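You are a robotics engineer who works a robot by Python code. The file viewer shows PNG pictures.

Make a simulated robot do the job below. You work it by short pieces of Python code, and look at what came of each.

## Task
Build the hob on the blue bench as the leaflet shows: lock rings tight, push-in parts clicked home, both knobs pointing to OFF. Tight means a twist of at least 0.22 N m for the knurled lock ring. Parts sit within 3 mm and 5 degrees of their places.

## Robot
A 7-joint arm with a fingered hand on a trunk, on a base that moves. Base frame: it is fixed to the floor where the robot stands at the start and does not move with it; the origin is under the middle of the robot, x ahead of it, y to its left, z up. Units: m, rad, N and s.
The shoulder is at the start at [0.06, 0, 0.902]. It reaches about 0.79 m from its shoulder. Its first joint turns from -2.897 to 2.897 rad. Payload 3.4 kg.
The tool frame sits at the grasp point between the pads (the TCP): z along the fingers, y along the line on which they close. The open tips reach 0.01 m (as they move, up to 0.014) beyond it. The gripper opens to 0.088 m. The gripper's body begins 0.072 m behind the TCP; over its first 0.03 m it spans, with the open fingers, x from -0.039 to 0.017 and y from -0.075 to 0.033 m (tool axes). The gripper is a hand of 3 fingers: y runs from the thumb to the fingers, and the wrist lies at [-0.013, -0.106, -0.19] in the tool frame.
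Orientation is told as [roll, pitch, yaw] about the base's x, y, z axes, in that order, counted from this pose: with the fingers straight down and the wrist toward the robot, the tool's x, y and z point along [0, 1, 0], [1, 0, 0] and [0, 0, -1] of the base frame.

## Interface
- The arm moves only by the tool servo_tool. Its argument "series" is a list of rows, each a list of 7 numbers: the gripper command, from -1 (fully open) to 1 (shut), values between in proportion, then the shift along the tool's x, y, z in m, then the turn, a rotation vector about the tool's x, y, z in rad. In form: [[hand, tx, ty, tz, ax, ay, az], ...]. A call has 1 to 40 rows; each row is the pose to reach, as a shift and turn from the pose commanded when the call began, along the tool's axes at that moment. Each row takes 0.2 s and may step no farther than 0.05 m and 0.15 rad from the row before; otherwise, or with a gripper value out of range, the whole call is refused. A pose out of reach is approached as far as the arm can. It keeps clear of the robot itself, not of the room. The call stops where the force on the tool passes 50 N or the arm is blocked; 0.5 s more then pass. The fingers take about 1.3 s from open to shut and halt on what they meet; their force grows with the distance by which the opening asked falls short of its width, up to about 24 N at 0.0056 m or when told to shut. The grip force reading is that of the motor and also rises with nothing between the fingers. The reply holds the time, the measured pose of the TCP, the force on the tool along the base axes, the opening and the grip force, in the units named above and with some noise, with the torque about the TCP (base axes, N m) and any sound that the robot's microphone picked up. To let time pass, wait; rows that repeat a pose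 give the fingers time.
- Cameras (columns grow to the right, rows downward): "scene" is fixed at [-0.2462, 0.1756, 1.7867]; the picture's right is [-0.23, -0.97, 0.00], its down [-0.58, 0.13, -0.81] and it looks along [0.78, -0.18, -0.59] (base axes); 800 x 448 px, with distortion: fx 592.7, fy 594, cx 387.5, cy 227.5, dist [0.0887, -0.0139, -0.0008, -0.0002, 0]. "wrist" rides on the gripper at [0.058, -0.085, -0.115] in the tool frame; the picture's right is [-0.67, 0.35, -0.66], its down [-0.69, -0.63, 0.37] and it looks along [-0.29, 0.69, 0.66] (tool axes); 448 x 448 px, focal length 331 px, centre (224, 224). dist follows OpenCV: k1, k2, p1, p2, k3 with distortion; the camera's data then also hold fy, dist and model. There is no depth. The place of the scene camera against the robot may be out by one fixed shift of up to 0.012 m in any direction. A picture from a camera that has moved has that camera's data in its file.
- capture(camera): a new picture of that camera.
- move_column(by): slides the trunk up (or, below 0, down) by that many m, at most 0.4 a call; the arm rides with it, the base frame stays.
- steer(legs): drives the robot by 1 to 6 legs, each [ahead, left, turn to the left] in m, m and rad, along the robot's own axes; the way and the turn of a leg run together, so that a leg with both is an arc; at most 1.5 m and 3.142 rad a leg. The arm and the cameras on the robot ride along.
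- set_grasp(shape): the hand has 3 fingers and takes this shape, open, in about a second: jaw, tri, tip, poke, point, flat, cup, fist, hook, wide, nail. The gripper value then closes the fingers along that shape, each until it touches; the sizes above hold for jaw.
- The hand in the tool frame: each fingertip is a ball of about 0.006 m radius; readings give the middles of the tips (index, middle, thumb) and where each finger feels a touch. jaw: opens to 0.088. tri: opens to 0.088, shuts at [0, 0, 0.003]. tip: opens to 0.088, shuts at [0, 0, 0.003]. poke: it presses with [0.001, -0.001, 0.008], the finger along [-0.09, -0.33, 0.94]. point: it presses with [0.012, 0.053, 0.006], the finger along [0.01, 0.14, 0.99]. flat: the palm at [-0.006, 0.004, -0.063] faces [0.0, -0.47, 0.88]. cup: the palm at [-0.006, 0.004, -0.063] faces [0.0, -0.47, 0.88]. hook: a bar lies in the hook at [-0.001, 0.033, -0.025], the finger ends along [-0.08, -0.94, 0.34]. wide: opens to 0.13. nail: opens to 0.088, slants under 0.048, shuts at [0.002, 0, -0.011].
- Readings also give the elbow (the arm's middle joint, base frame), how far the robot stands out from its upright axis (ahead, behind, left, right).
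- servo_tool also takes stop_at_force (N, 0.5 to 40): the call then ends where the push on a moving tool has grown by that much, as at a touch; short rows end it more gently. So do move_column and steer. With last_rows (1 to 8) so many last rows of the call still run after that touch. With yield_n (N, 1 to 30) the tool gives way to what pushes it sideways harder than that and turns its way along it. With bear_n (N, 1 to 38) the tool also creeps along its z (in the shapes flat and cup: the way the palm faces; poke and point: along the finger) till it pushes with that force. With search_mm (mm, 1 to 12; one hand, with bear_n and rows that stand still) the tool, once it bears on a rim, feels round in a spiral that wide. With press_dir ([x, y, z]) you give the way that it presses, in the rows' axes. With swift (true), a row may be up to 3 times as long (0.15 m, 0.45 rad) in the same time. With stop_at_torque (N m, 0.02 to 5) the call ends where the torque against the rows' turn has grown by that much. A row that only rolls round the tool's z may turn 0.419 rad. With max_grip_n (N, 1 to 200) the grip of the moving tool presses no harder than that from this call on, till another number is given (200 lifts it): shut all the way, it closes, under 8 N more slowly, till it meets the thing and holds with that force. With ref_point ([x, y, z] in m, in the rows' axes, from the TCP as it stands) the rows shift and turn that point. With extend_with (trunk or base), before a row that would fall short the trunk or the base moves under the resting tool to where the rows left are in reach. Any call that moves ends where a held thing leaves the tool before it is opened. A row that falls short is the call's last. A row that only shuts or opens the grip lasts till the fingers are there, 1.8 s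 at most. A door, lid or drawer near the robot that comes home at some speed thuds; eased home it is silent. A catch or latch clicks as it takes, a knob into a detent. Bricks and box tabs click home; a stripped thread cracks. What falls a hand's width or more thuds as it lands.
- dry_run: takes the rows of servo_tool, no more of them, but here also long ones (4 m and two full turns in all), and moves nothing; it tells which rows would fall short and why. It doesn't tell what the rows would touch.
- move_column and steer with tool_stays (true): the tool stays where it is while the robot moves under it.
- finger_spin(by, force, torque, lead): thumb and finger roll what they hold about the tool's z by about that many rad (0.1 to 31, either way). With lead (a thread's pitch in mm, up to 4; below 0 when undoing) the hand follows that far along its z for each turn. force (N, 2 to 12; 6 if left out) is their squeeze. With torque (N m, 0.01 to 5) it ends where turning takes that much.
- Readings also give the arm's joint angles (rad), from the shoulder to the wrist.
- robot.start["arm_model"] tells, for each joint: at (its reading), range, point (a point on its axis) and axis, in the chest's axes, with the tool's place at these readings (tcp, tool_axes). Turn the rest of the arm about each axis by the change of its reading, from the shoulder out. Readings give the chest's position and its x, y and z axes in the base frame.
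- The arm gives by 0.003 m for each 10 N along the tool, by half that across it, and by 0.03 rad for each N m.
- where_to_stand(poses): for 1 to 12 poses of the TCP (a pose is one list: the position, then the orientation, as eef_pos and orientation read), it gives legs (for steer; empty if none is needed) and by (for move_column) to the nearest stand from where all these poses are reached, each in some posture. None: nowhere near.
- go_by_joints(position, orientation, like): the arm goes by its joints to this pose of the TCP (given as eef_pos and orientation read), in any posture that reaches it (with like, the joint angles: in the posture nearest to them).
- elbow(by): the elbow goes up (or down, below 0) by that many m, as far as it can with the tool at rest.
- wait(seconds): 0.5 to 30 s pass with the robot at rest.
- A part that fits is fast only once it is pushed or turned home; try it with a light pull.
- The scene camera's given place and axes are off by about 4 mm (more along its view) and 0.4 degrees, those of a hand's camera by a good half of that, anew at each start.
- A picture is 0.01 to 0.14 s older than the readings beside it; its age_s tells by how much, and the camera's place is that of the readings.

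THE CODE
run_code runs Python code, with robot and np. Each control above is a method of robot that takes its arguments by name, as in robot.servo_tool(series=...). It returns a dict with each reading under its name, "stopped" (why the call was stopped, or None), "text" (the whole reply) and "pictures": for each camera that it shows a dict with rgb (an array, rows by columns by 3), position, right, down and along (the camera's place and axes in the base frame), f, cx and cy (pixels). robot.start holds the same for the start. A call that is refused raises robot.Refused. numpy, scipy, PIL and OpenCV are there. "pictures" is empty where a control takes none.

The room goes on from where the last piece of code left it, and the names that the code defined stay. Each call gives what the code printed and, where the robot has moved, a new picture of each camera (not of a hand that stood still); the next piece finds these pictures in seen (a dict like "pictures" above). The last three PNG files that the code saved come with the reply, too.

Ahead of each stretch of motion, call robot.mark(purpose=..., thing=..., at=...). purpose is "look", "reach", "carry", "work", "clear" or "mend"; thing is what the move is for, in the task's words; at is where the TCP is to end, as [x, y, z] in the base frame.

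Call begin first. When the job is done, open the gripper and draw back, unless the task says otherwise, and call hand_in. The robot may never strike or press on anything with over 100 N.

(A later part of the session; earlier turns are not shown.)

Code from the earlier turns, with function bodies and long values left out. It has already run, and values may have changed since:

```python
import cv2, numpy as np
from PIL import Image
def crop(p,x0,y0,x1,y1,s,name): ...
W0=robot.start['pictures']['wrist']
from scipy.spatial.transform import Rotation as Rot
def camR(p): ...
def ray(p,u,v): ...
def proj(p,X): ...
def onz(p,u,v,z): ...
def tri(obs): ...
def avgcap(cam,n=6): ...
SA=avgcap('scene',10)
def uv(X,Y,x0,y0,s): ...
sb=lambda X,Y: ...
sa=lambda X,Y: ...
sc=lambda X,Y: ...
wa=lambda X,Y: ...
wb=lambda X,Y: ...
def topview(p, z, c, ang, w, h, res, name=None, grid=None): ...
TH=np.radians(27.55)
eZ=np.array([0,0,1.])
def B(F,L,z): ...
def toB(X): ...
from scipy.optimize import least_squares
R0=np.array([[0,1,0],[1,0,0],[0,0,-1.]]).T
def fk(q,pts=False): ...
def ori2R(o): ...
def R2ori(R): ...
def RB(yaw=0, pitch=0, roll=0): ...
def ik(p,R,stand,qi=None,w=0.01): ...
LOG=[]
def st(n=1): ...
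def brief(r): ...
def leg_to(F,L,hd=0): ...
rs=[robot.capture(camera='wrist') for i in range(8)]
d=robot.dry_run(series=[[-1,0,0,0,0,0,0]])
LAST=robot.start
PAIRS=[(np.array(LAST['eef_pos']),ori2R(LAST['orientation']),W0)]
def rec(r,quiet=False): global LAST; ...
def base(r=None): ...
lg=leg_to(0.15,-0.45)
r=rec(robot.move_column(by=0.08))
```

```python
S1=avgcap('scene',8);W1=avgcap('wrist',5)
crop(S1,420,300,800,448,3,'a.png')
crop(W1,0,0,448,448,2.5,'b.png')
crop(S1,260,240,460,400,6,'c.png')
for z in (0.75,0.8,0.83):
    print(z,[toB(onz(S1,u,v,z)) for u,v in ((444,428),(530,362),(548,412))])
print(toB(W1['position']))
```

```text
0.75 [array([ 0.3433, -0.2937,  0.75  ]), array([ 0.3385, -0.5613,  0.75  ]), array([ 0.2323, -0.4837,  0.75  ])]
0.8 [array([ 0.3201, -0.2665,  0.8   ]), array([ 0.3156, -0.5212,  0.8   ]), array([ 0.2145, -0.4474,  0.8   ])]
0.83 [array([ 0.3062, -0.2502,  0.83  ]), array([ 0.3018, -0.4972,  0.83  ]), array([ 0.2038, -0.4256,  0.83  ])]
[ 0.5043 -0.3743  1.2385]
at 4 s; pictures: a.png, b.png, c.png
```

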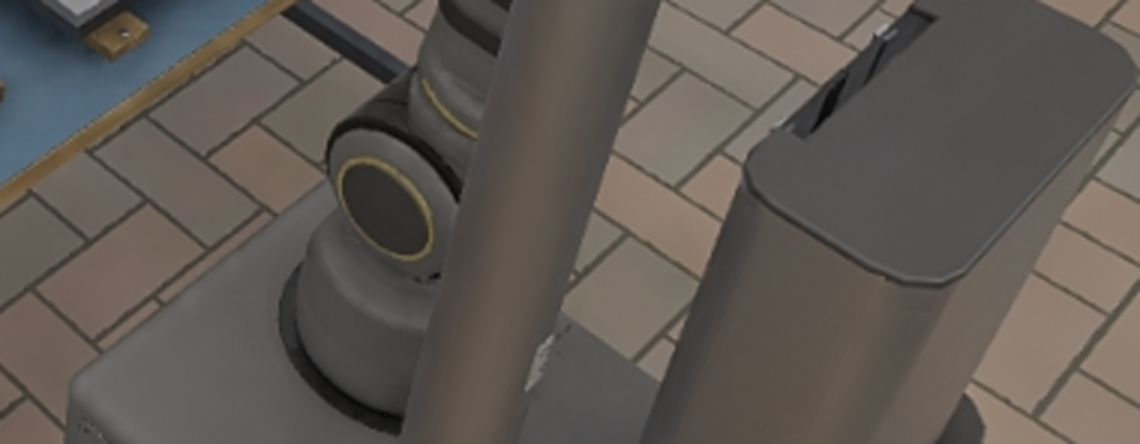

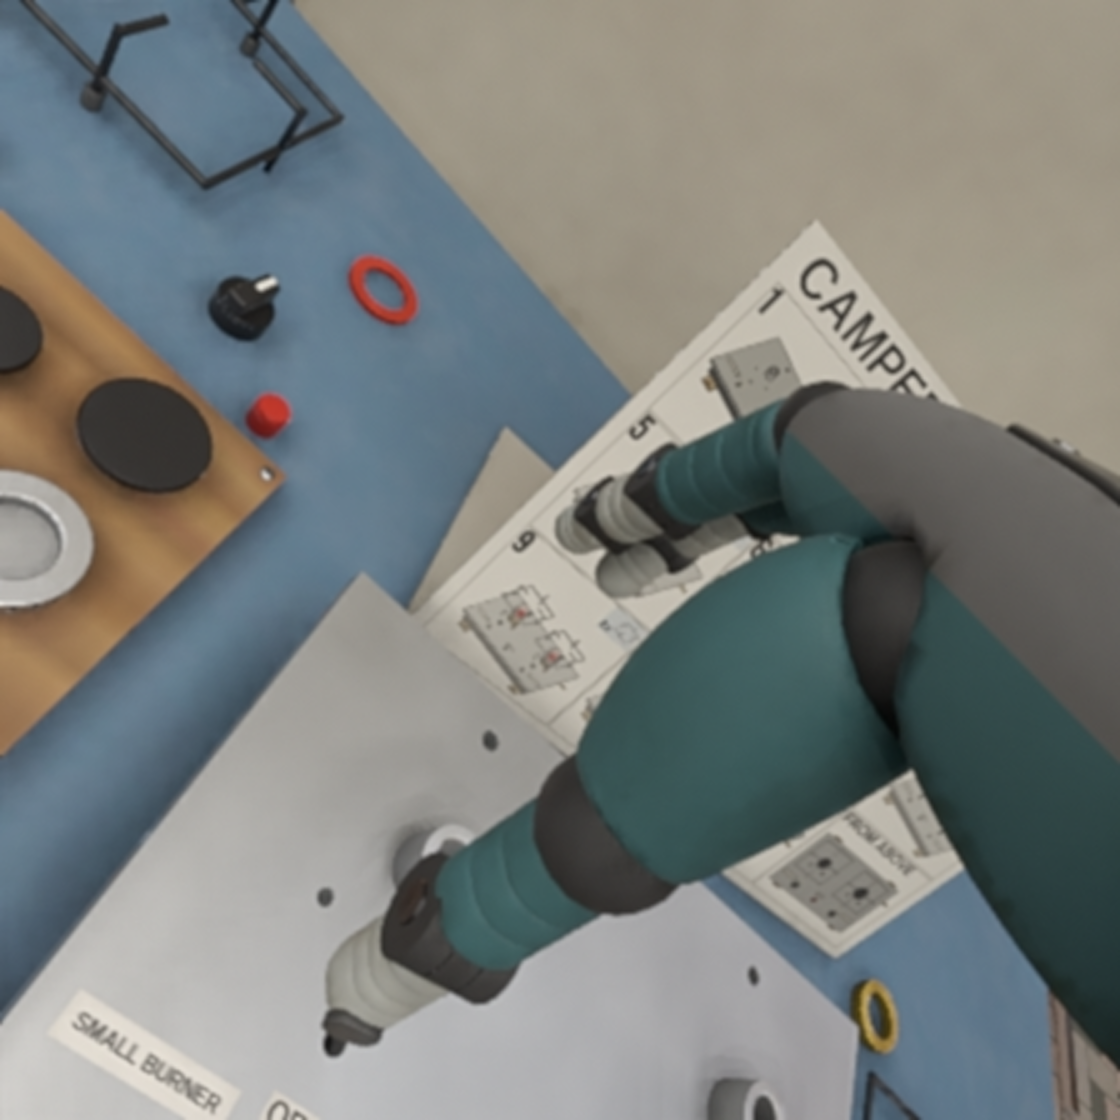

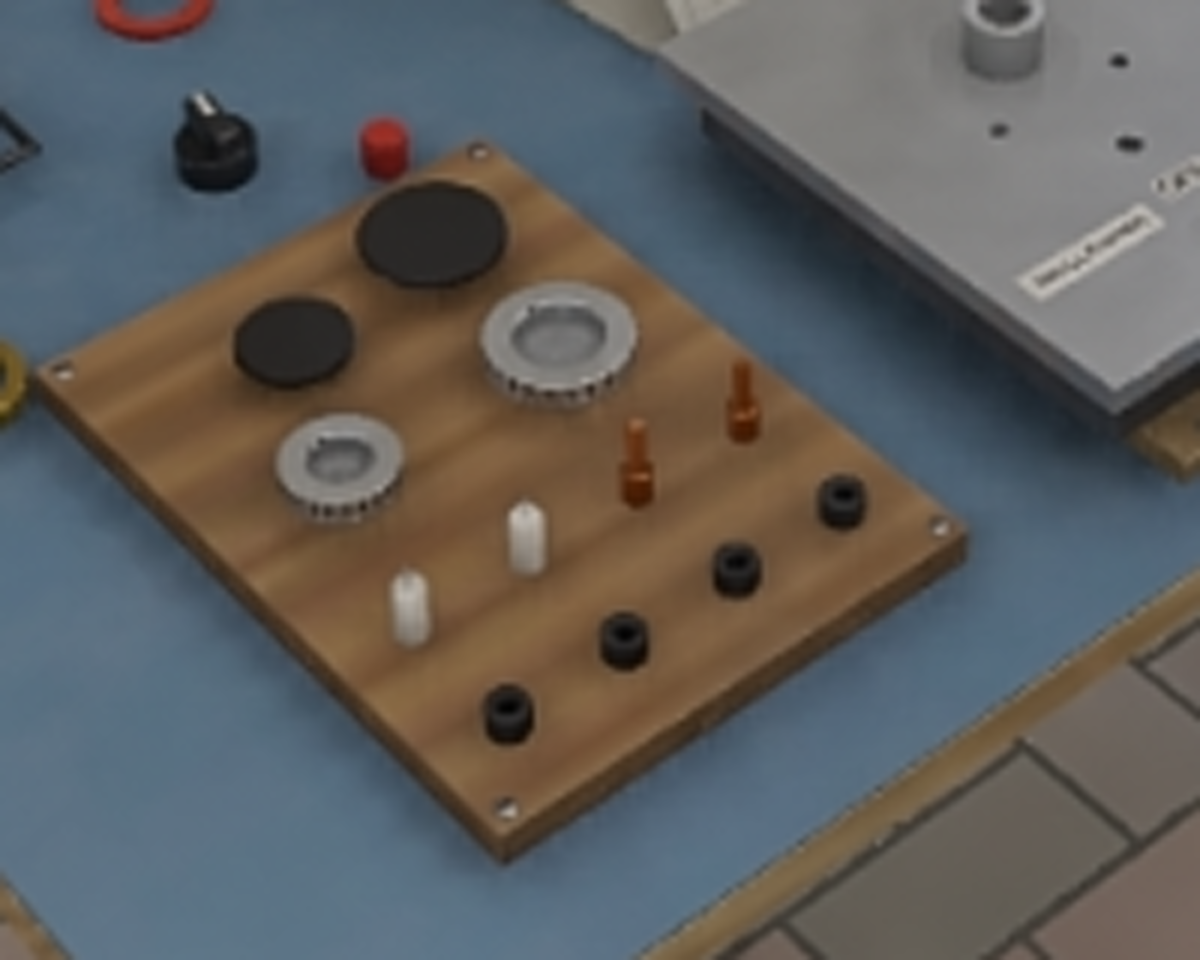

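```python
w1=lambda X,Y:(W1,)+uv(X,Y,0,0,2.5)
s1c=lambda X,Y:(S1,)+uv(X,Y,260,240,6)
for n,o in dict(leafTL=[sa(61,369),w1(816,220)],leafBR=[sa(935,644),w1(835,957)],leafbase=[sb(625,211),w1(506,428),wa(641,192)],n1=[sa(122,445),w1(770,301),wb(497,70)],n9=[sa(285,835),w1(523,542),wb(166,557)],
   red1=[sb(462,278),w1(383,289),wa(529,92)],btn=[s1c(384,133),w1(273,408),wa(551,228)],scrFR=[s1c(479,152),w1(267,474),wa(577,282)],capL=[s1c(433,231),w1(146,433),wa(527,273)],
   hobFL=[s1c(658,56),w1(362,573),wa(695,337)],holeLb=[sc(188,343),w1(490,741)],holeLl=[sc(266,447),w1(325,897)],holeRb=[sc(428,215),w1(754,975)],gold2=[sc(528,129),w1(877,1016)],
   pan1c=[sb(384,378),w1(207,184),wa(424,41)],pan1b=[sb(264,268),w1(341,118)],knob1=[s1c(200,100),w1(266,286),wa(503,117)]).items():
    X,e=tri(o);print(n,toB(X),e)
pp,RR,ww=PAIRS[0]
def mount():
    ts=[R.T@(np.array(w['position'])-p) for p,R,w in PAIRS];Rs=Rot.from_matrix([R.T@camR(w).T for p,R,w in PAIRS])
    return np.mean(ts,0),Rs.mean().as_matrix(),np.std(ts,0)
MT,MR,sd=mount();print(MT,sd,MR)
def simcam(p,R):
    Rc=R@MR;return dict(position=p+R@MT,right=Rc[:,0],down=Rc[:,1],along=Rc[:,2],f=331.4,cx=224.,cy=224.)
HM=np.zeros((448,448),np.uint8)
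cv2.fillPoly(HM,[(np.array([(325,1040),(330,950),(440,855),(540,800),(580,720),(640,620),(600,590),(555,530),(600,480),(780,400),(830,380),(930,395),(1120,480),(1120,1120),(1050,1000),(915,770),(680,885),(600,915),(490,1005),(380,1040)])/2.5).astype(np.int32)],255)
```

```text
leafTL [ 0.9132 -0.4545  1.1158] [array([ 0.7, -1.9]), array([-4.3,  0.3])]
leafBR [ 0.8192 -0.8964  0.848 ] [array([ 0.2, -1.2]), array([-2. ,  0.1])]
leafbase [ 0.9574 -0.4513  0.8562] [array([-0.5, -2.2]), array([-2.1,  0.2]), array([-0.5,  1.7])]
n1 [ 0.8949 -0.468   1.0847] [array([ 0.3, -2. ]), array([-3.4, -1.4]), array([-0.5,  2. ])]
n9 [ 0.8115 -0.4795  0.9334] [array([-0. , -2.3]), array([-2.3, -0.6]), array([-1.1,  1.8])]
red1 [ 0.9642 -0.3279  0.8572] [array([-0.3, -2.3]), array([-1.8, -0. ]), array([-1.1,  1.8])]
btn [ 0.8135 -0.3412  0.868 ] [array([-0.6, -2.2]), array([-1.7,  0.4]), array([-1.3,  1.9])]
scrFR [ 0.779  -0.3638  0.8677] [array([-0.4, -2.3]), array([-1.6,  0.2]), array([-1.6,  1.9])]
capL [ 0.7423 -0.314   0.8777] [array([-0.6, -2.2]), array([-1.5,  0.1]), array([-1.5,  2.3])]
hobFL [ 0.7401 -0.4272  0.9101] [array([-0.1, -3.2]), array([-2.9,  1.2]), array([-2.4,  1.4])]
holeLb [ 0.7336 -0.5412  0.8894] [array([-0.6, -0.2]), array([-0.1,  1.1])]
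holeLl [ 0.6209 -0.5028  0.8956] [array([ 0., -0.]), array([-0.1, -0.1])]
holeRb [ 0.7309 -0.7612  0.8936] [array([ 0.7, -1.1]), array([-2.4, -0.9])]
gold2 [ 0.7982 -0.9419  0.8568] [array([ 0.1, -1.2]), array([-2. ,  0.3])]
pan1c [ 0.8924 -0.2286  0.8742] [array([-0.3, -2.9]), array([-2.3,  1. ]), array([-1.9,  1.6])]
pan1b [ 1.0384 -0.2284  0.8702] [array([-0.6, -1.8]), array([-2.2,  1.7])]
knob1 [ 0.8668 -0.2899  0.8793] [array([-0.3, -2.1]), array([-1.4, -0.9]), array([-1.3,  2.8])]
[ 0.0579 -0.0851 -0.1156] [0.0015 0.0006 0.0006] [[-0.6712 -0.6843 -0.2851]
 [ 0.3477 -0.6303  0.6941]
 [-0.6547  0.3667  0.661 ]]
at 4 s; pictures: none, as the robot has not moved
```

```python
def planeint(p,u,v,P0,n):
    r=ray(p,u,v);o=np.array(p['position']);return o+r*((P0-o)@n)/(r@n)
TL=B(0.91,-0.453,1.115);BR=B(0.805,-0.887,0.858);N9=B(0.805,-0.474,0.935)
nl=np.cross(BR-TL,N9-TL);nl/=np.linalg.norm(nl);print(toB(nl))
TR=planeint(*sa(726,57),TL,nl);print(toB(TR))
def render(cam):
    out=np.zeros((448,448,3),np.uint8)
    for P0,n,quad in ((B(0,0,0.905),eZ,[sc(342,623),sc(820,316),sc(505,148),sb(797,316)]),(TL,nl,[sa(61,369),sa(726,57),sa(935,644),sa(322,1000)])):
        X=np.array([planeint(*o,P0,n) for o in quad]);src=np.float32([o[1:] for o in quad]);dst=proj(cam,X).astype(np.float32)
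        H=cv2.getPerspectiveTransform(src,dst);m=np.zeros((448,800),np.uint8);cv2.fillPoly(m,[src.astype(np.int32)],255)
        w=cv2.warpPerspective(SA['rgb'],H,(448,448));mm=cv2.warpPerspective(m,H,(448,448));out[mm>128]=w[mm>128]
    out[HM>0]=(0,90,90);return out
ims=[]
cands=[((0.68,-0.76,1.08),(-15,0)),((0.66,-0.72,1.06),(-25,0)),((0.64,-0.74,1.05),(-20,0)),((0.62,-0.72,1.08),(-25,0)),((0.66,-0.78,1.05),(-10,0)),((0.62,-0.76,1.05),(-10,0))]
for P,(y,pt) in cands:
    ims.append(render(simcam(B(*P),RB(y,pt))));print(P,ik(B(*P),RB(y,pt),(0.148,-0.449,0,0.983)))
Image.fromarray(np.vstack([np.hstack(ims[:3]),np.hstack(ims[3:])])).save('a.png')
```

```text
[ 0.855   0.0951 -0.5098]
[ 0.9545 -0.865   1.1128]
(0.68, -0.76, 1.08) (array([ 0.6795,  0.5707,  0.001 ,  0.8303,  0.2696,  1.1501, -0.4525]), np.float64(1.571481693143539e-05), np.float64(0.00036361573545044227))
(0.66, -0.72, 1.06) (array([ 0.572 ,  0.3079, -0.0306,  1.2796,  0.1339,  0.9178, -0.2082]), np.float64(5.3428726623347155e-06), np.float64(0.0001242762307810722))
(0.64, -0.74, 1.05) (array([ 0.6606,  0.3011, -0.0278,  1.3209,  0.2627,  0.9168, -0.431 ]), np.float64(5.269353494729927e-06), np.float64(0.0001586494782906234))
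(0.62, -0.72, 1.08) (array([ 0.6157,  0.1782, -0.0435,  1.385 ,  0.1712,  0.9501, -0.2741]), np.float64(4.418007861803103e-06), np.float64(0.0001222696647055655))
(0.66, -0.78, 1.05) (array([ 0.7579,  0.5503,  0.0052,  0.9603,  0.3761,  1.0977, -0.6605]), np.float64(1.1002206262827672e-05), np.float64(0.0002763999967914649))
(0.62, -0.76, 1.05) (array([ 0.7707,  0.3398, -0.0188,  1.2678,  0.4247,  1.0221, -0.7407]), np.float64(6.1175592618295375e-06), np.float64(0.0002126996897072172))
at 4 s; pictures: a.png
```

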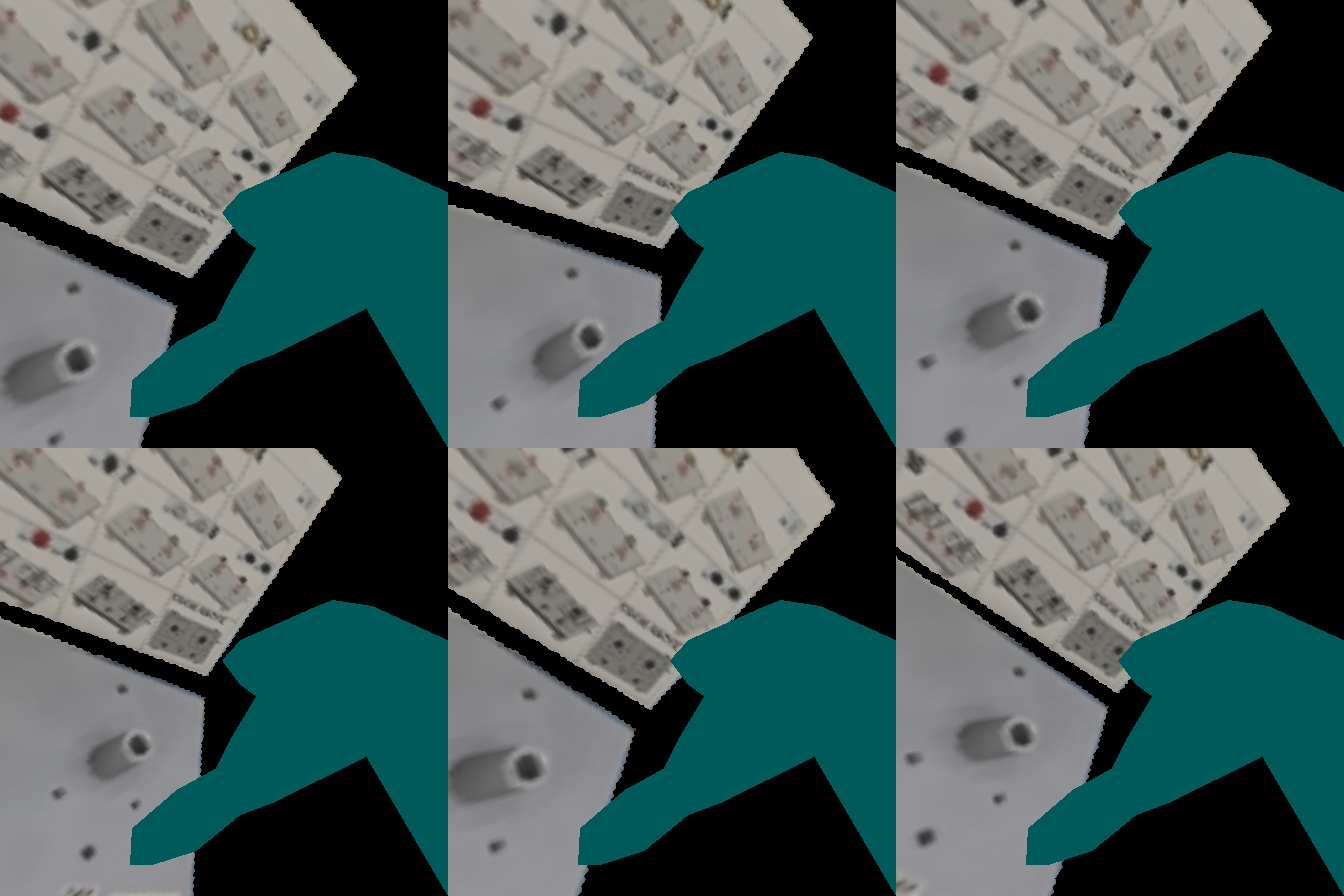

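```python
ims=[]
cands=[((0.66,-0.58,1.04),(0,0)),((0.68,-0.60,1.03),(0,0)),((0.66,-0.62,1.03),(0,0)),((0.64,-0.62,1.02),(0,0)),((0.66,-0.64,1.04),(5,0)),((0.68,-0.62,1.02),(5,-5))]
for P,(y,pt) in cands:
    ims.append(render(simcam(B(*P),RB(y,pt))));print(P,ik(B(*P),RB(y,pt),(0.148,-0.449,0,0.983))[0])
Image.fromarray(np.vstack([np.hstack(ims[:3]),np.hstack(ims[3:])])).save('a.png')
```

```text
(0.66, -0.58, 1.04) [ 0.3721  0.1054 -0.022   1.6025  0.3147  0.8498 -0.5311]
(0.68, -0.6, 1.03) [ 0.4101  0.2101 -0.0111  1.5047  0.3351  0.8517 -0.5676]
(0.66, -0.62, 1.03) [ 0.4701  0.1736 -0.0194  1.551   0.3836  0.8663 -0.6558]
(0.64, -0.62, 1.02) [ 0.4844  0.1081 -0.03    1.6633  0.4151  0.8326 -0.7103]
(0.66, -0.64, 1.04) [ 0.5381  0.2358 -0.0129  1.4394  0.4521  0.9709 -0.8005]
(0.68, -0.62, 1.02) [ 0.498   0.2176 -0.0071  1.5589  0.5481  0.8015 -0.8644]
at 4 s; pictures: a.png
```

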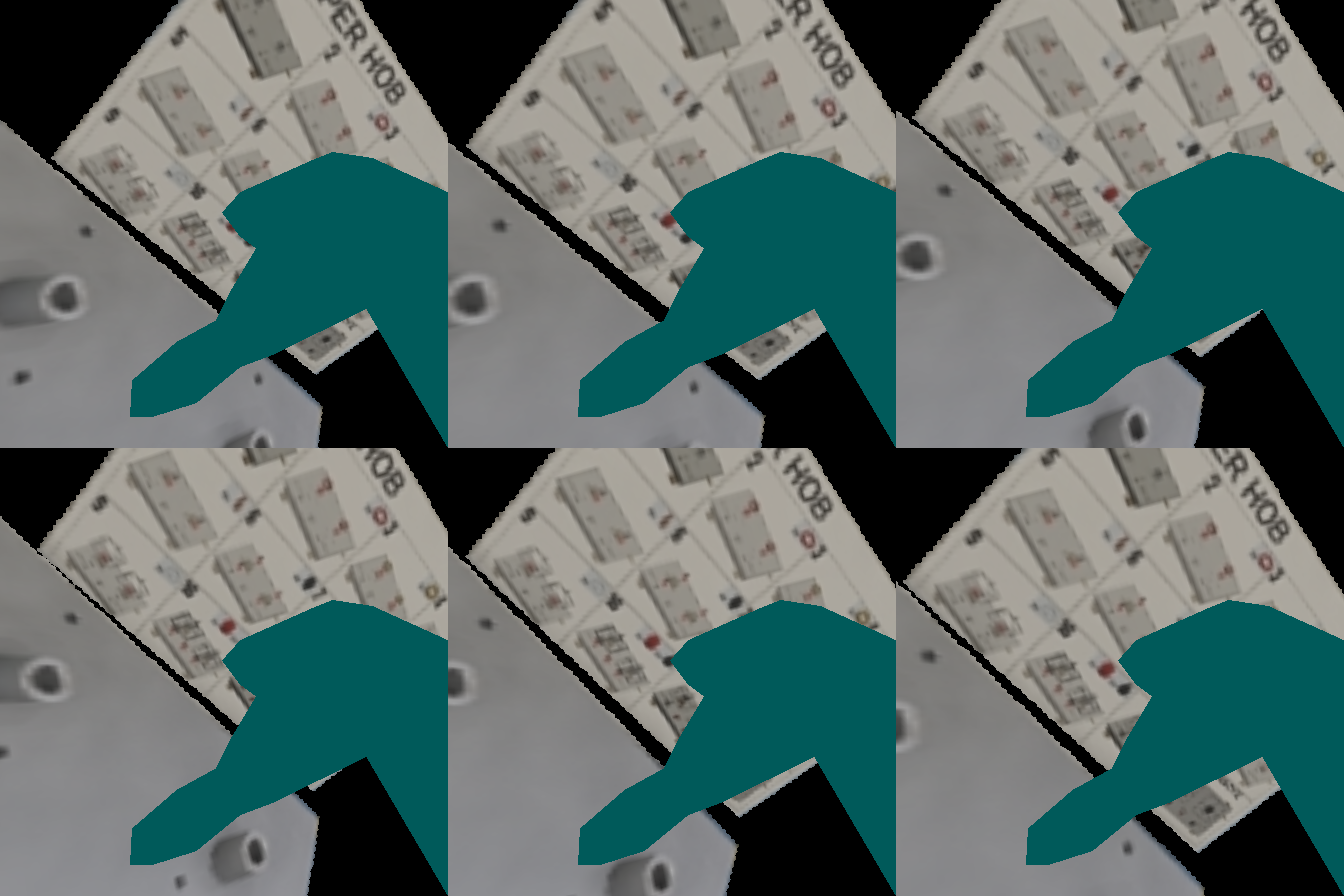

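```python
for p,R,w in PAIRS: print(R.T@(np.array(w['position'])-p), Rot.from_matrix(R.T@camR(w).T@MR.T).as_rotvec())
from scipy.spatial.transform import Slerp
GRIP=-1.0
def cur(): return np.array(LAST['eef_pos'],float),ori2R(LAST['orientation'])
def mkrows(wps,v=0.04,w=0.12,blend=0.03,start=None,ease=True,g0=None):
    p0,Rr=start or cur()
    P=[p0]+[np.array(x[0],float) for x in wps];Rs=[Rr]+[x[1] for x in wps];G=[GRIP if g0 is None else g0]
    for x in wps: G.append(x[2] if len(x)>2 and x[2] is not None else G[-1])
    rot=Rot.from_matrix(np.array(Rs));n=len(P);sl=Slerp(np.arange(n),rot);P=np.array(P)
    d=[max(np.linalg.norm(P[i+1]-P[i])/v,(rot[i+1]*rot[i].inv()).magnitude()/w,1e-3) for i in range(n-1)]
    S=np.r_[0,np.cumsum(d)]
    def lin(s):
        u=np.interp(s,S,np.arange(n));return np.array([np.interp(u,np.arange(n),P[:,k]) for k in range(3)]),sl(u),np.interp(u,np.arange(n),G)
    def at(s):
        for i in range(1,n-1):
            b=min(blend/v,d[i-1]/2,d[i]/2)
            if b>1e-6 and abs(s-S[i])<b:
                t=(s-S[i]+b)/(2*b);pa,ra,ga=lin(S[i]-b);pb,rb,gb=lin(S[i]+b)
                return (1-t)**2*pa+2*t*(1-t)*P[i]+t*t*pb,lin(s)[1],lin(s)[2]
        return lin(s)
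    T=S[-1]
    if ease and T>1.0:
        ta=min(1.5,T);N=int(np.ceil(T+ta));tt=np.linspace(0,T+ta,N+1)[1:];E=T+ta
        ss=np.where(tt<ta,tt**2/(2*ta),np.where(tt>E-ta,T-(E-tt)**2/(2*ta),tt-ta/2))
    else:
        N=max(1,int(np.ceil(T)));ss=np.linspace(0,T,N+1)[1:]
    rows=[]
    for s in ss:
        p,r,g=at(min(s,T));rows.append([float(np.clip(g,-1,1))]+[float(x) for x in Rr.T@(p-p0)]+[float(x) for x in Rot.from_matrix(Rr.T@r.as_matrix()).as_rotvec()])
    return rows
def go(wps,v=0.04,w=0.12,blend=0.03,dry=False,hold=0,ease=True,quiet=False,**kw):
    global GRIP
    rows=mkrows(wps,v,w,blend,ease=ease);rows+= [rows[-1]]*hold
    assert len(rows)<=40,len(rows)
    d=robot.dry_run(series=rows)['text']
    if dry or not d.startswith('every row'):
        print(len(rows),'rows;',d)
        return None
    r=robot.servo_tool(series=rows,**kw);GRIP=rows[-1][0]
    return rec(r,quiet)
def mark(purpose,thing,P): robot.mark(purpose=purpose,thing=thing,at=[float(x) for x in P])
P=B(0.67,-0.615,1.025);mark('look','leaflet',P)
r=go([(P,RB(0))])
W2=avgcap('wrist',6);S2=avgcap('scene',4)
def rectify(p,P0,ex,ey,w,h,res,name):
    W=int(w/res);H=int(h/res);a,b=np.meshgrid(np.arange(W)*res,np.arange(H)*res)
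    X=P0+a.reshape(-1,1)*ex+b.reshape(-1,1)*ey
    Xc=(X-np.array(p['position']))@camR(p).T
    U=(p['f']*Xc[:,0]/Xc[:,2]+p['cx']).reshape(H,W).astype(np.float32);V=(p['f']*Xc[:,1]/Xc[:,2]+p['cy']).reshape(H,W).astype(np.float32)
    im=cv2.remap(p['rgb'],U,V,cv2.INTER_CUBIC);Image.fromarray(im).save(name);return im
lx=(TR-TL)/np.linalg.norm(TR-TL);ly=np.cross(nl,lx);ly*=-np.sign(ly[2])
rectify(W2,TL-0.01*lx,lx,ly,0.32,0.33,0.00025,'a.png');crop(W2,0,0,448,448,2.5,'b.png')
```

```text
[ 0.0589 -0.0849 -0.1164] [-0.0012 -0.001  -0.0015]
[ 0.059  -0.0844 -0.115 ] [-0.0001 -0.0006  0.0002]
[ 0.0558 -0.086  -0.1153] [0.0014 0.0016 0.0013]
t 6.5 stop None | FLz [ 0.6707 -0.6163  1.025 ] rpy [ 0.1  0.2 -0.2] | f [-0.6 -0.3  0.3] tq [-0.02, -0.01, 0.02] | open 0.0876 gf 0.0 | q [ 0.21  0.22 -0.3   1.51  0.46  0.88 -0.68]
   > joints allow a turn about the tool's z of: [2.094, -1.222]
at 6 s; pictures: scene, wrist, a.png, b.png
```

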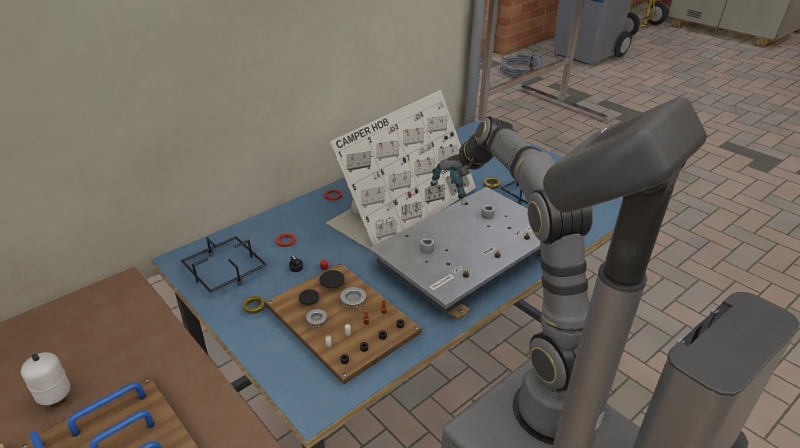

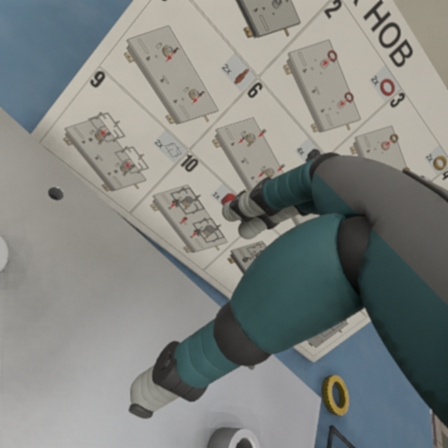

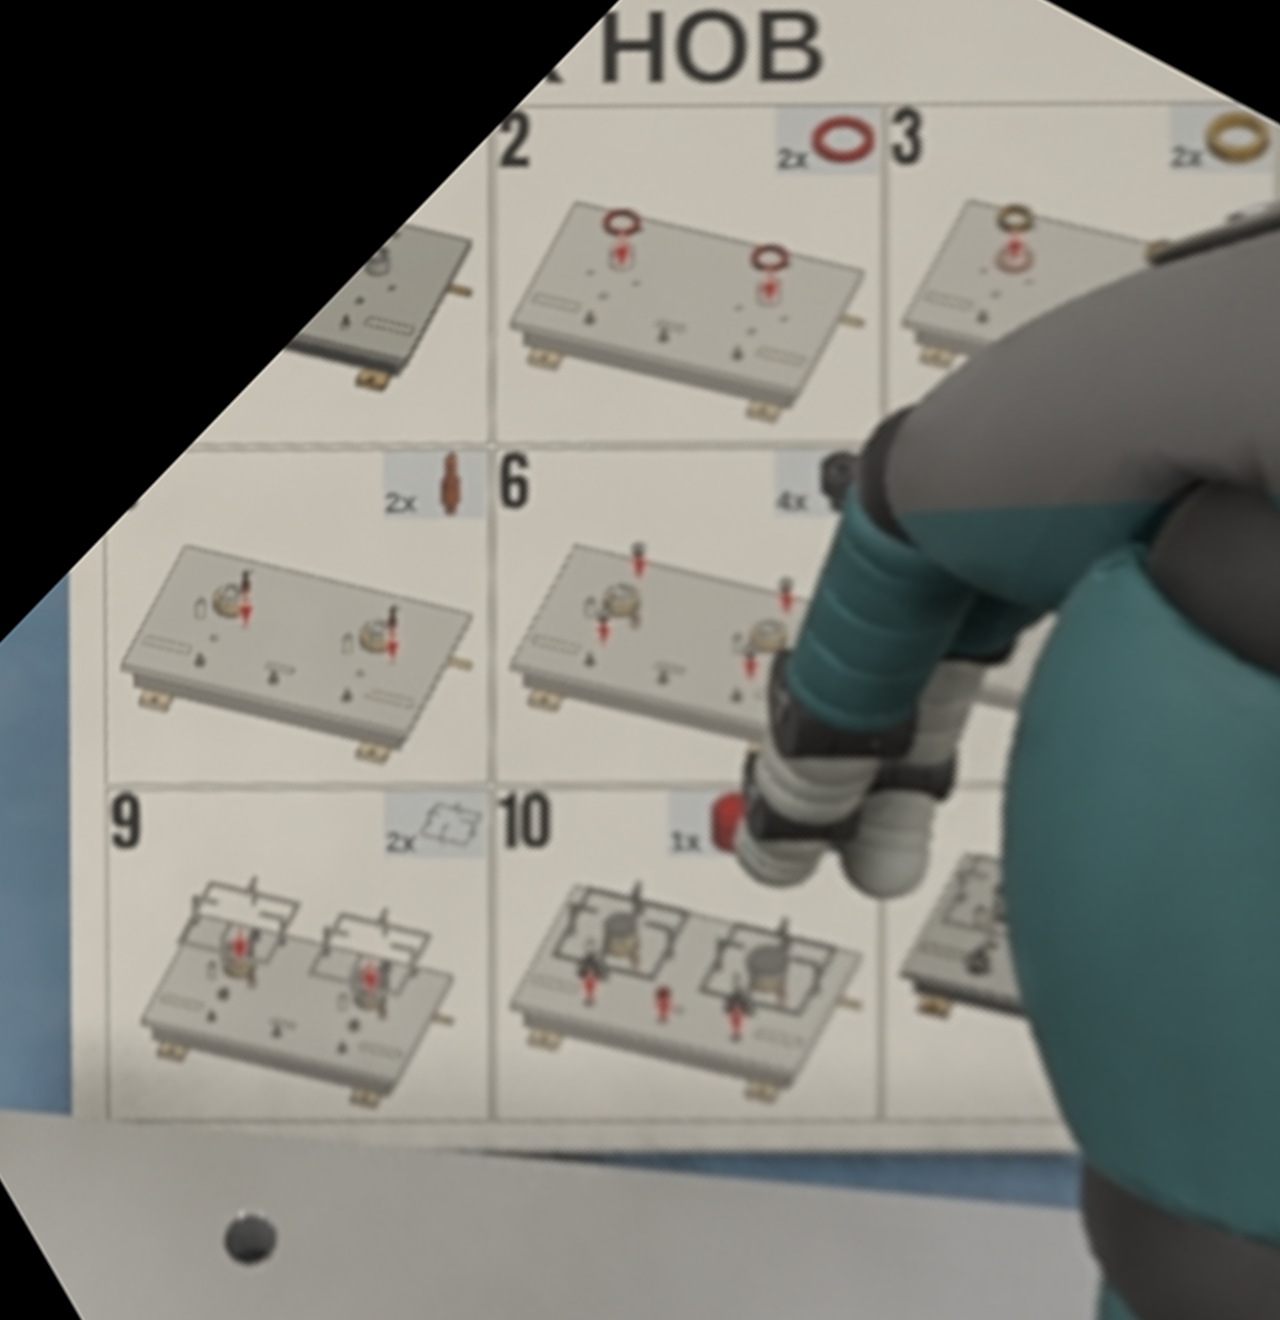

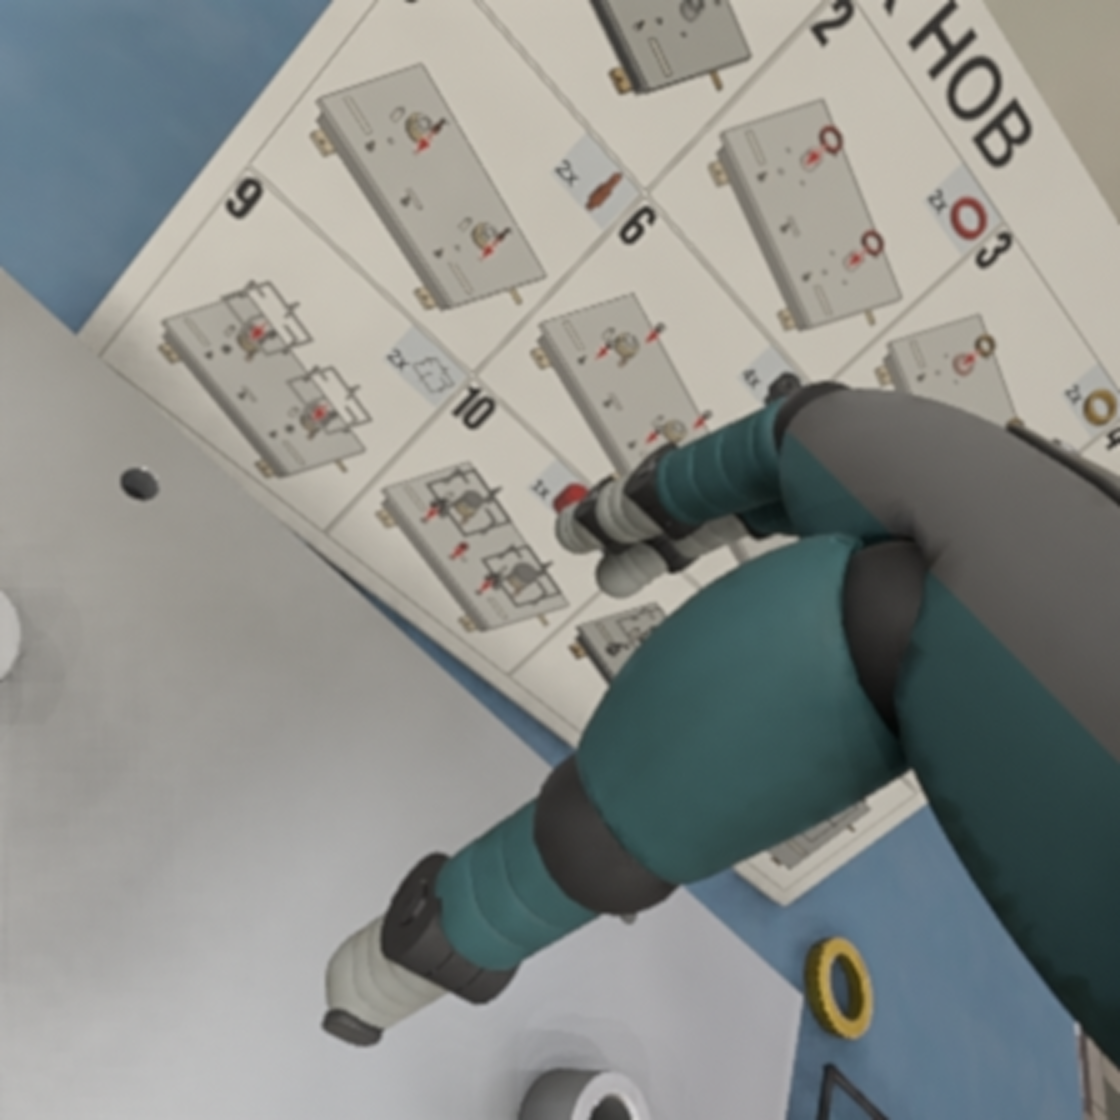

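```python
w2=lambda X,Y:(W2,)+uv(X,Y,0,0,2.5)
def sheet(views,X,half,s,name,cols=None):
    # zoomed tiles round the projections of points, with pixel ticks
    tiles=[]
    for nm,p,(u,v) in views:
        x0=int(round(u))-half;y0=int(round(v))-half
        im=cv2.copyMakeBorder(p['rgb'],100,100,100,100,cv2.BORDER_CONSTANT)[y0+100:y0+100+2*half+1,x0+100:x0+100+2*half+1]
        t=cv2.resize(im,None,fx=s,fy=s,interpolation=cv2.INTER_CUBIC)
        cv2.drawMarker(t,(int((u-x0+.5)*s),int((v-y0+.5)*s)),(0,255,0),cv2.MARKER_CROSS,7,1)
        cv2.putText(t,nm,(2,11),0,0.4,(255,255,0),1);tiles.append(t)
    cols=cols or 8
    while len(tiles)%cols: tiles.append(np.zeros_like(tiles[0]))
    Image.fromarray(np.vstack([np.hstack(tiles[i:i+cols]) for i in range(0,len(tiles),cols)])).save(name)
OBS=dict(leafTL=[sa(61,369),w1(816,220)],leafBR=[sa(935,644),w1(835,957),w2(783,906)],leafbase=[sb(625,211),w1(506,428),wa(641,192)],n1=[sa(122,445),w1(770,301),wb(497,70)],
   n9=[sa(285,835),w1(523,542),wb(166,557),w2(244,198)],n5=[sa(205,641),wb(323,326),w1(642,427)],ic2=[sa(435,294),wb(724,367),w2(968,218)],ic3=[sa(587,219),wb(817,486),w2(1100,408)],n10=[sa(452,738),wb(321,670),w2(474,408)],
   red1=[sb(462,278),w1(383,289),wa(529,92)],red2=[sb(653,98),wa(707,181)],btn=[s1c(384,133),w1(273,408),wa(551,228)],scrFR=[s1c(479,152),w1(267,474),wa(577,282)],capL=[s1c(433,231),w1(146,433),wa(527,273)],
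   scrFL=[s1c(63,371),wa(307,96)],scrNL=[s1c(506,808),wa(198,539)],scrNR=[s1c(940,526),wa(582,666)],
   hobFL=[s1c(658,56),w1(362,573),wa(695,337)],hobFR=[sc(505,148),w1(857,1023),w2(802,993)],holeLb=[sc(188,343),w1(490,741),w2(139,484)],holeLl=[sc(266,447),w1(325,897)],holeRb=[sc(428,215),w1(754,975)],gold2=[sc(528,129),w1(877,1016),w2(839,988)],
   pan1c=[sb(384,378),w1(207,184),wa(424,41)],pan1b=[sb(264,268),w1(341,118)],pan2a=[sc(564,153),w1(872,1076),w2(830,1068)])
sheet([(n,o[0],o[1:]) for n,os_ in OBS.items() for o in os_],None,10,7,'a.png',cols=10)
```

```text
at 6 s; pictures: a.png
```

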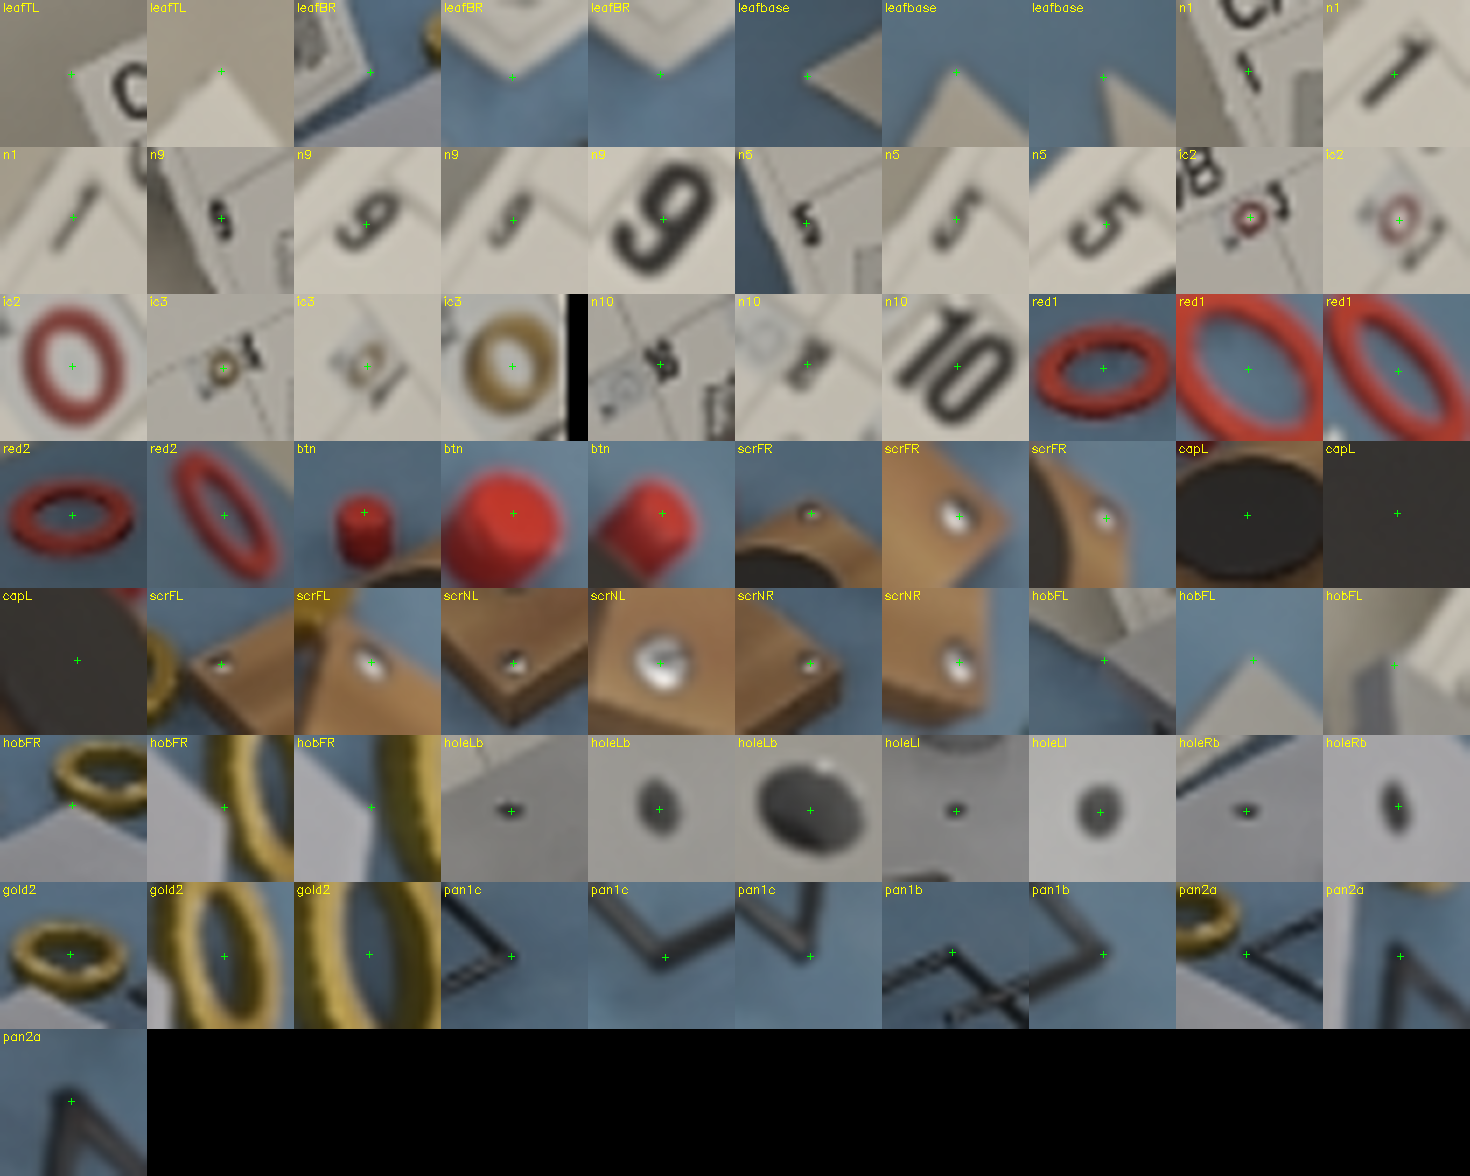

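```python
CW=np.zeros(6);CS=np.zeros(6)
def fix(p,cw=None,cs=None):
    if p.get('fixed'): return p
    c=(CS if cs is None else cs) if 'dist' in p else (CW if cw is None else cw)
    Rc=camR(p).T;q=dict(p);q['position']=np.array(p['position'])+Rc@c[:3]
    Rn=Rc@Rot.from_rotvec(c[3:]).as_matrix();q['right'],q['down'],q['along']=Rn[:,0],Rn[:,1],Rn[:,2];q['fixed']=True;return q
def pj(p,X):
    Xc=(np.atleast_2d(X)-p['position'])@camR(p).T
    x=Xc[:,0]/Xc[:,2];y=Xc[:,1]/Xc[:,2]
    if 'dist' in p:
        d=p['dist'];r2=x*x+y*y;k=1+d[0]*r2+d[1]*r2**2
        x,y=x*k+2*d[2]*x*y+d[3]*(r2+2*x*x),y*k+d[2]*(r2+2*y*y)+2*d[3]*x*y
    return np.stack([p['f']*x+p['cx'],p.get('fy',p['f'])*y+p['cy']],-1)
PLANES=[['hobFL','hobFR','holeLb','holeLl','holeRb'],['scrFR','scrFL','scrNL','scrNR'],['red1','red2'],['pan1c','pan1b','pan2a']]
def BA(OBS,verbose=True,sig=0.5):
    names=list(OBS);X0=np.array([tri([(fix(p),u,v) for p,u,v in OBS[n]])[0] for n in names])
    def f(x):
        cw,cs=x[:6],x[6:12];X=x[12:].reshape(-1,3);res=[cw/np.r_[[.0025]*3,[.004]*3],cs/np.r_[[.008]*3,[.007]*3]];cache={}
        for i,n in enumerate(names):
            for p,u,v in OBS[n]:
                if id(p) not in cache: cache[id(p)]=fix(p,cw,cs)
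                res.append((pj(cache[id(p)],X[i])[0]-[u,v])/sig)
        for pl in PLANES:
            z=X[[names.index(n) for n in pl if n in names],2];res.append((z-z.mean())/0.0003)
        return np.concatenate(res)
    s=least_squares(f,np.r_[CW,CS,X0.ravel()],loss='soft_l1',x_scale=0.001)
    cw,cs=s.x[:6],s.x[6:12];X=s.x[12:].reshape(-1,3);C=np.linalg.inv(s.jac.T@s.jac);sd=np.sqrt(np.diag(C))
    if verbose:
        print('cw',cw,sd[:6]);print('cs',cs,sd[6:12])
        for i,n in enumerate(names): print(n,toB(X[i]),'sd',(sd[12+3*i:15+3*i]*1000).round(1),[tuple((pj(fix(p,cw,cs),X[i])[0]-[u,v]).round(1).tolist()) for p,u,v in OBS[n]])
    return cw,cs,dict(zip(names,X))
CW,CS,PT=BA(OBS)
```

```text
cw [ 0.0031 -0.0001  0.0065 -0.0011 -0.0048 -0.0031] [0.0039 0.0022 0.0039 0.0015 0.0017 0.0023]
cs [ 0.0061 -0.0091  0.0074 -0.0004 -0.0048 -0.0005] [0.0045 0.0056 0.0053 0.003  0.0026 0.0027]
leafTL [ 0.9249 -0.461   1.1134] sd [3.7 2.3 5.3] [(0.1, -0.4), (-0.2, -0.0)]
leafBR [ 0.8164 -0.8854  0.8588] sd [9.2 5.3 8.6] [(-0.1, 0.1), (0.1, -0.2), (-0.1, 0.1)]
leafbase [ 0.9662 -0.4565  0.8514] sd [3.2 2.2 5.5] [(-0.4, 0.2), (0.0, 0.0), (0.3, 0.1)]
n1 [ 0.9079 -0.4762  1.0797] sd [2.6 2.3 5.3] [(0.0, -0.1), (0.0, -0.2), (-0.1, 0.2)]
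n9 [ 0.819  -0.4856  0.9293] sd [1.6 2.2 5.2] [(0.3, 0.2), (0.1, -0.2), (-0.2, 0.4), (0.1, -0.1)]
n5 [ 0.8644 -0.4814  1.0048] sd [2.5 2.3 5.3] [(0.1, 0.1), (-0.0, 0.2), (0.1, -0.2)]
ic2 [ 0.9254 -0.6588  1.0791] sd [2.7 2.4 5.2] [(0.1, 0.2), (-0.2, -0.0), (0.1, -0.0)]
ic3 [ 0.9363 -0.7587  1.079 ] sd [3.7 2.5 5.3] [(0.1, 0.2), (-0.2, -0.0), (0.1, -0.0)]
n10 [ 0.831  -0.5878  0.9286] sd [2.1 2.3 5.3] [(0.2, -0.3), (-0.2, 0.2), (-0.0, -0.1)]
red1 [ 0.9707 -0.3321  0.8537] sd [2.3 1.9 5.3] [(-0.0, 0.3), (0.2, -0.2), (-0.0, 0.2)]
red2 [ 1.0629 -0.5516  0.8537] sd [4.3 2.5 5.3] [(-0.2, 0.2), (0.4, 0.0)]
btn [ 0.8178 -0.3452  0.8667] sd [1.8 2.  5.2] [(-0.2, 0.3), (0.0, -0.0), (0.2, 0.0)]
scrFR [ 0.7829 -0.3678  0.867 ] sd [1.7 2.1 5.2] [(0.1, 0.2), (0.1, -0.2), (0.1, 0.1)]
capL [ 0.7458 -0.3182  0.8773] sd [1.6 2.  5.1] [(-0.1, 0.3), (0.1, -0.3), (0.2, 0.3)]
scrFL [ 0.7832 -0.1749  0.867 ] sd [2.  1.8 5.2] [(0.0, -0.1), (-0.1, 0.1)]
scrNL [ 0.5108 -0.1758  0.867 ] sd [1.8 2.1 5.2] [(-0.1, 0.1), (0.1, 0.0)]
scrNR [ 0.511  -0.3688  0.867 ] sd [2.2 2.6 5.2] [(-0.1, -0.0), (0.0, 0.1)]
hobFL [ 0.7455 -0.4317  0.9097] sd [1.8 2.3 5.1] [(0.1, -1.2), (-0.2, 0.5), (-0.3, -0.9)]
hobFR [ 0.7488 -0.8465  0.9097] sd [2.7 2.8 5.1] [(-0.4, -0.3), (0.3, 0.1), (-0.2, 0.1)]
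holeLb [ 0.7243 -0.5322  0.9098] sd [1.7 2.3 5.1] [(-0.1, -0.1), (0.1, -0.4), (-0.1, 0.3)]
holeLl [ 0.6195 -0.4999  0.9097] sd [1.9 2.4 5.1] [(0.2, 0.0), (-0.0, -0.1)]
holeRb [ 0.7247 -0.7471  0.9097] sd [2.7 2.7 5.1] [(0.2, -0.1), (-0.1, -0.1)]
gold2 [ 0.7995 -0.9345  0.863 ] sd [10.7  7.2  9.2] [(-0.4, 0.3), (-0.3, -0.3), (0.4, 0.3)]
pan1c [ 0.8971 -0.233   0.8723] sd [1.6 1.9 5.2] [(0.1, -0.3), (-0.1, 0.7), (-0.3, -0.4)]
pan1b [ 1.0404 -0.2321  0.8723] sd [1.9 2.  5.3] [(0.2, -0.1), (-0.0, -0.1)]
pan2a [ 0.7538 -0.9215  0.8723] sd [3.5 3.5 5.3] [(0.0, -0.4), (0.0, -1.2), (-0.2, 0.5)]
at 6 s; pictures: none, as the robot has not moved
```

```python
ZT=0.851
Sf=fix(SA);S2f=fix(S2)
def fB(o,z): return toB(onz(fix(o[0]),o[1],o[2],z))
for n,(u,v) in dict(cNL=(309,441),cFL=(152,259),cFR=(480,121),cNR=(657,201)).items(): print(n,fB((SA,u,v),ZT))
sd_=lambda X,Y:(SA,)+uv(X,Y,470,200,4)
for q in ((414,762),(441,777),(463,768)): print('foot',fB(sd_(*q),0))
crop(S2,290,160,400,260,9,'a.png');crop(S2,270,400,360,448,9,'b.png')
p,R,w=PAIRS[-1];MT,MR,sd=mount();print(MT,sd)
im=cv2.resize(W2['rgb'],None,fx=2.5,fy=2.5,interpolation=cv2.INTER_CUBIC)
for cw,col in ((np.zeros(6),(255,0,0)),(CW,(0,255,0))):
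    c=fix(simcam(np.zeros(3),np.eye(3)),cw)
    for t in LAST['fingertips']:
        q=pj(c,np.array(t))[0];rr=0.006*331.4/np.linalg.norm(np.array(t)-c['position'])
        cv2.circle(im,tuple(((q+.5)*2.5).astype(int).tolist()),int(rr*2.5),col,1)
Image.fromarray(im[400:,250:850]).save('c.png')
```

```text
cNL [ 0.4437 -0.0472  0.851 ]
cFL [ 1.1189 -0.0438  0.851 ]
cFR [ 1.1074 -1.224   0.851 ]
cNR [ 0.4448 -1.22    0.851 ]
foot [ 0.5119 -1.1828 -0.    ]
foot [ 0.4866 -1.1874  0.    ]
foot [ 0.4797 -1.2112  0.    ]
[ 0.0582 -0.0854 -0.1153] [0.0014 0.0008 0.0008]
at 6 s; pictures: a.png, b.png, c.png
```

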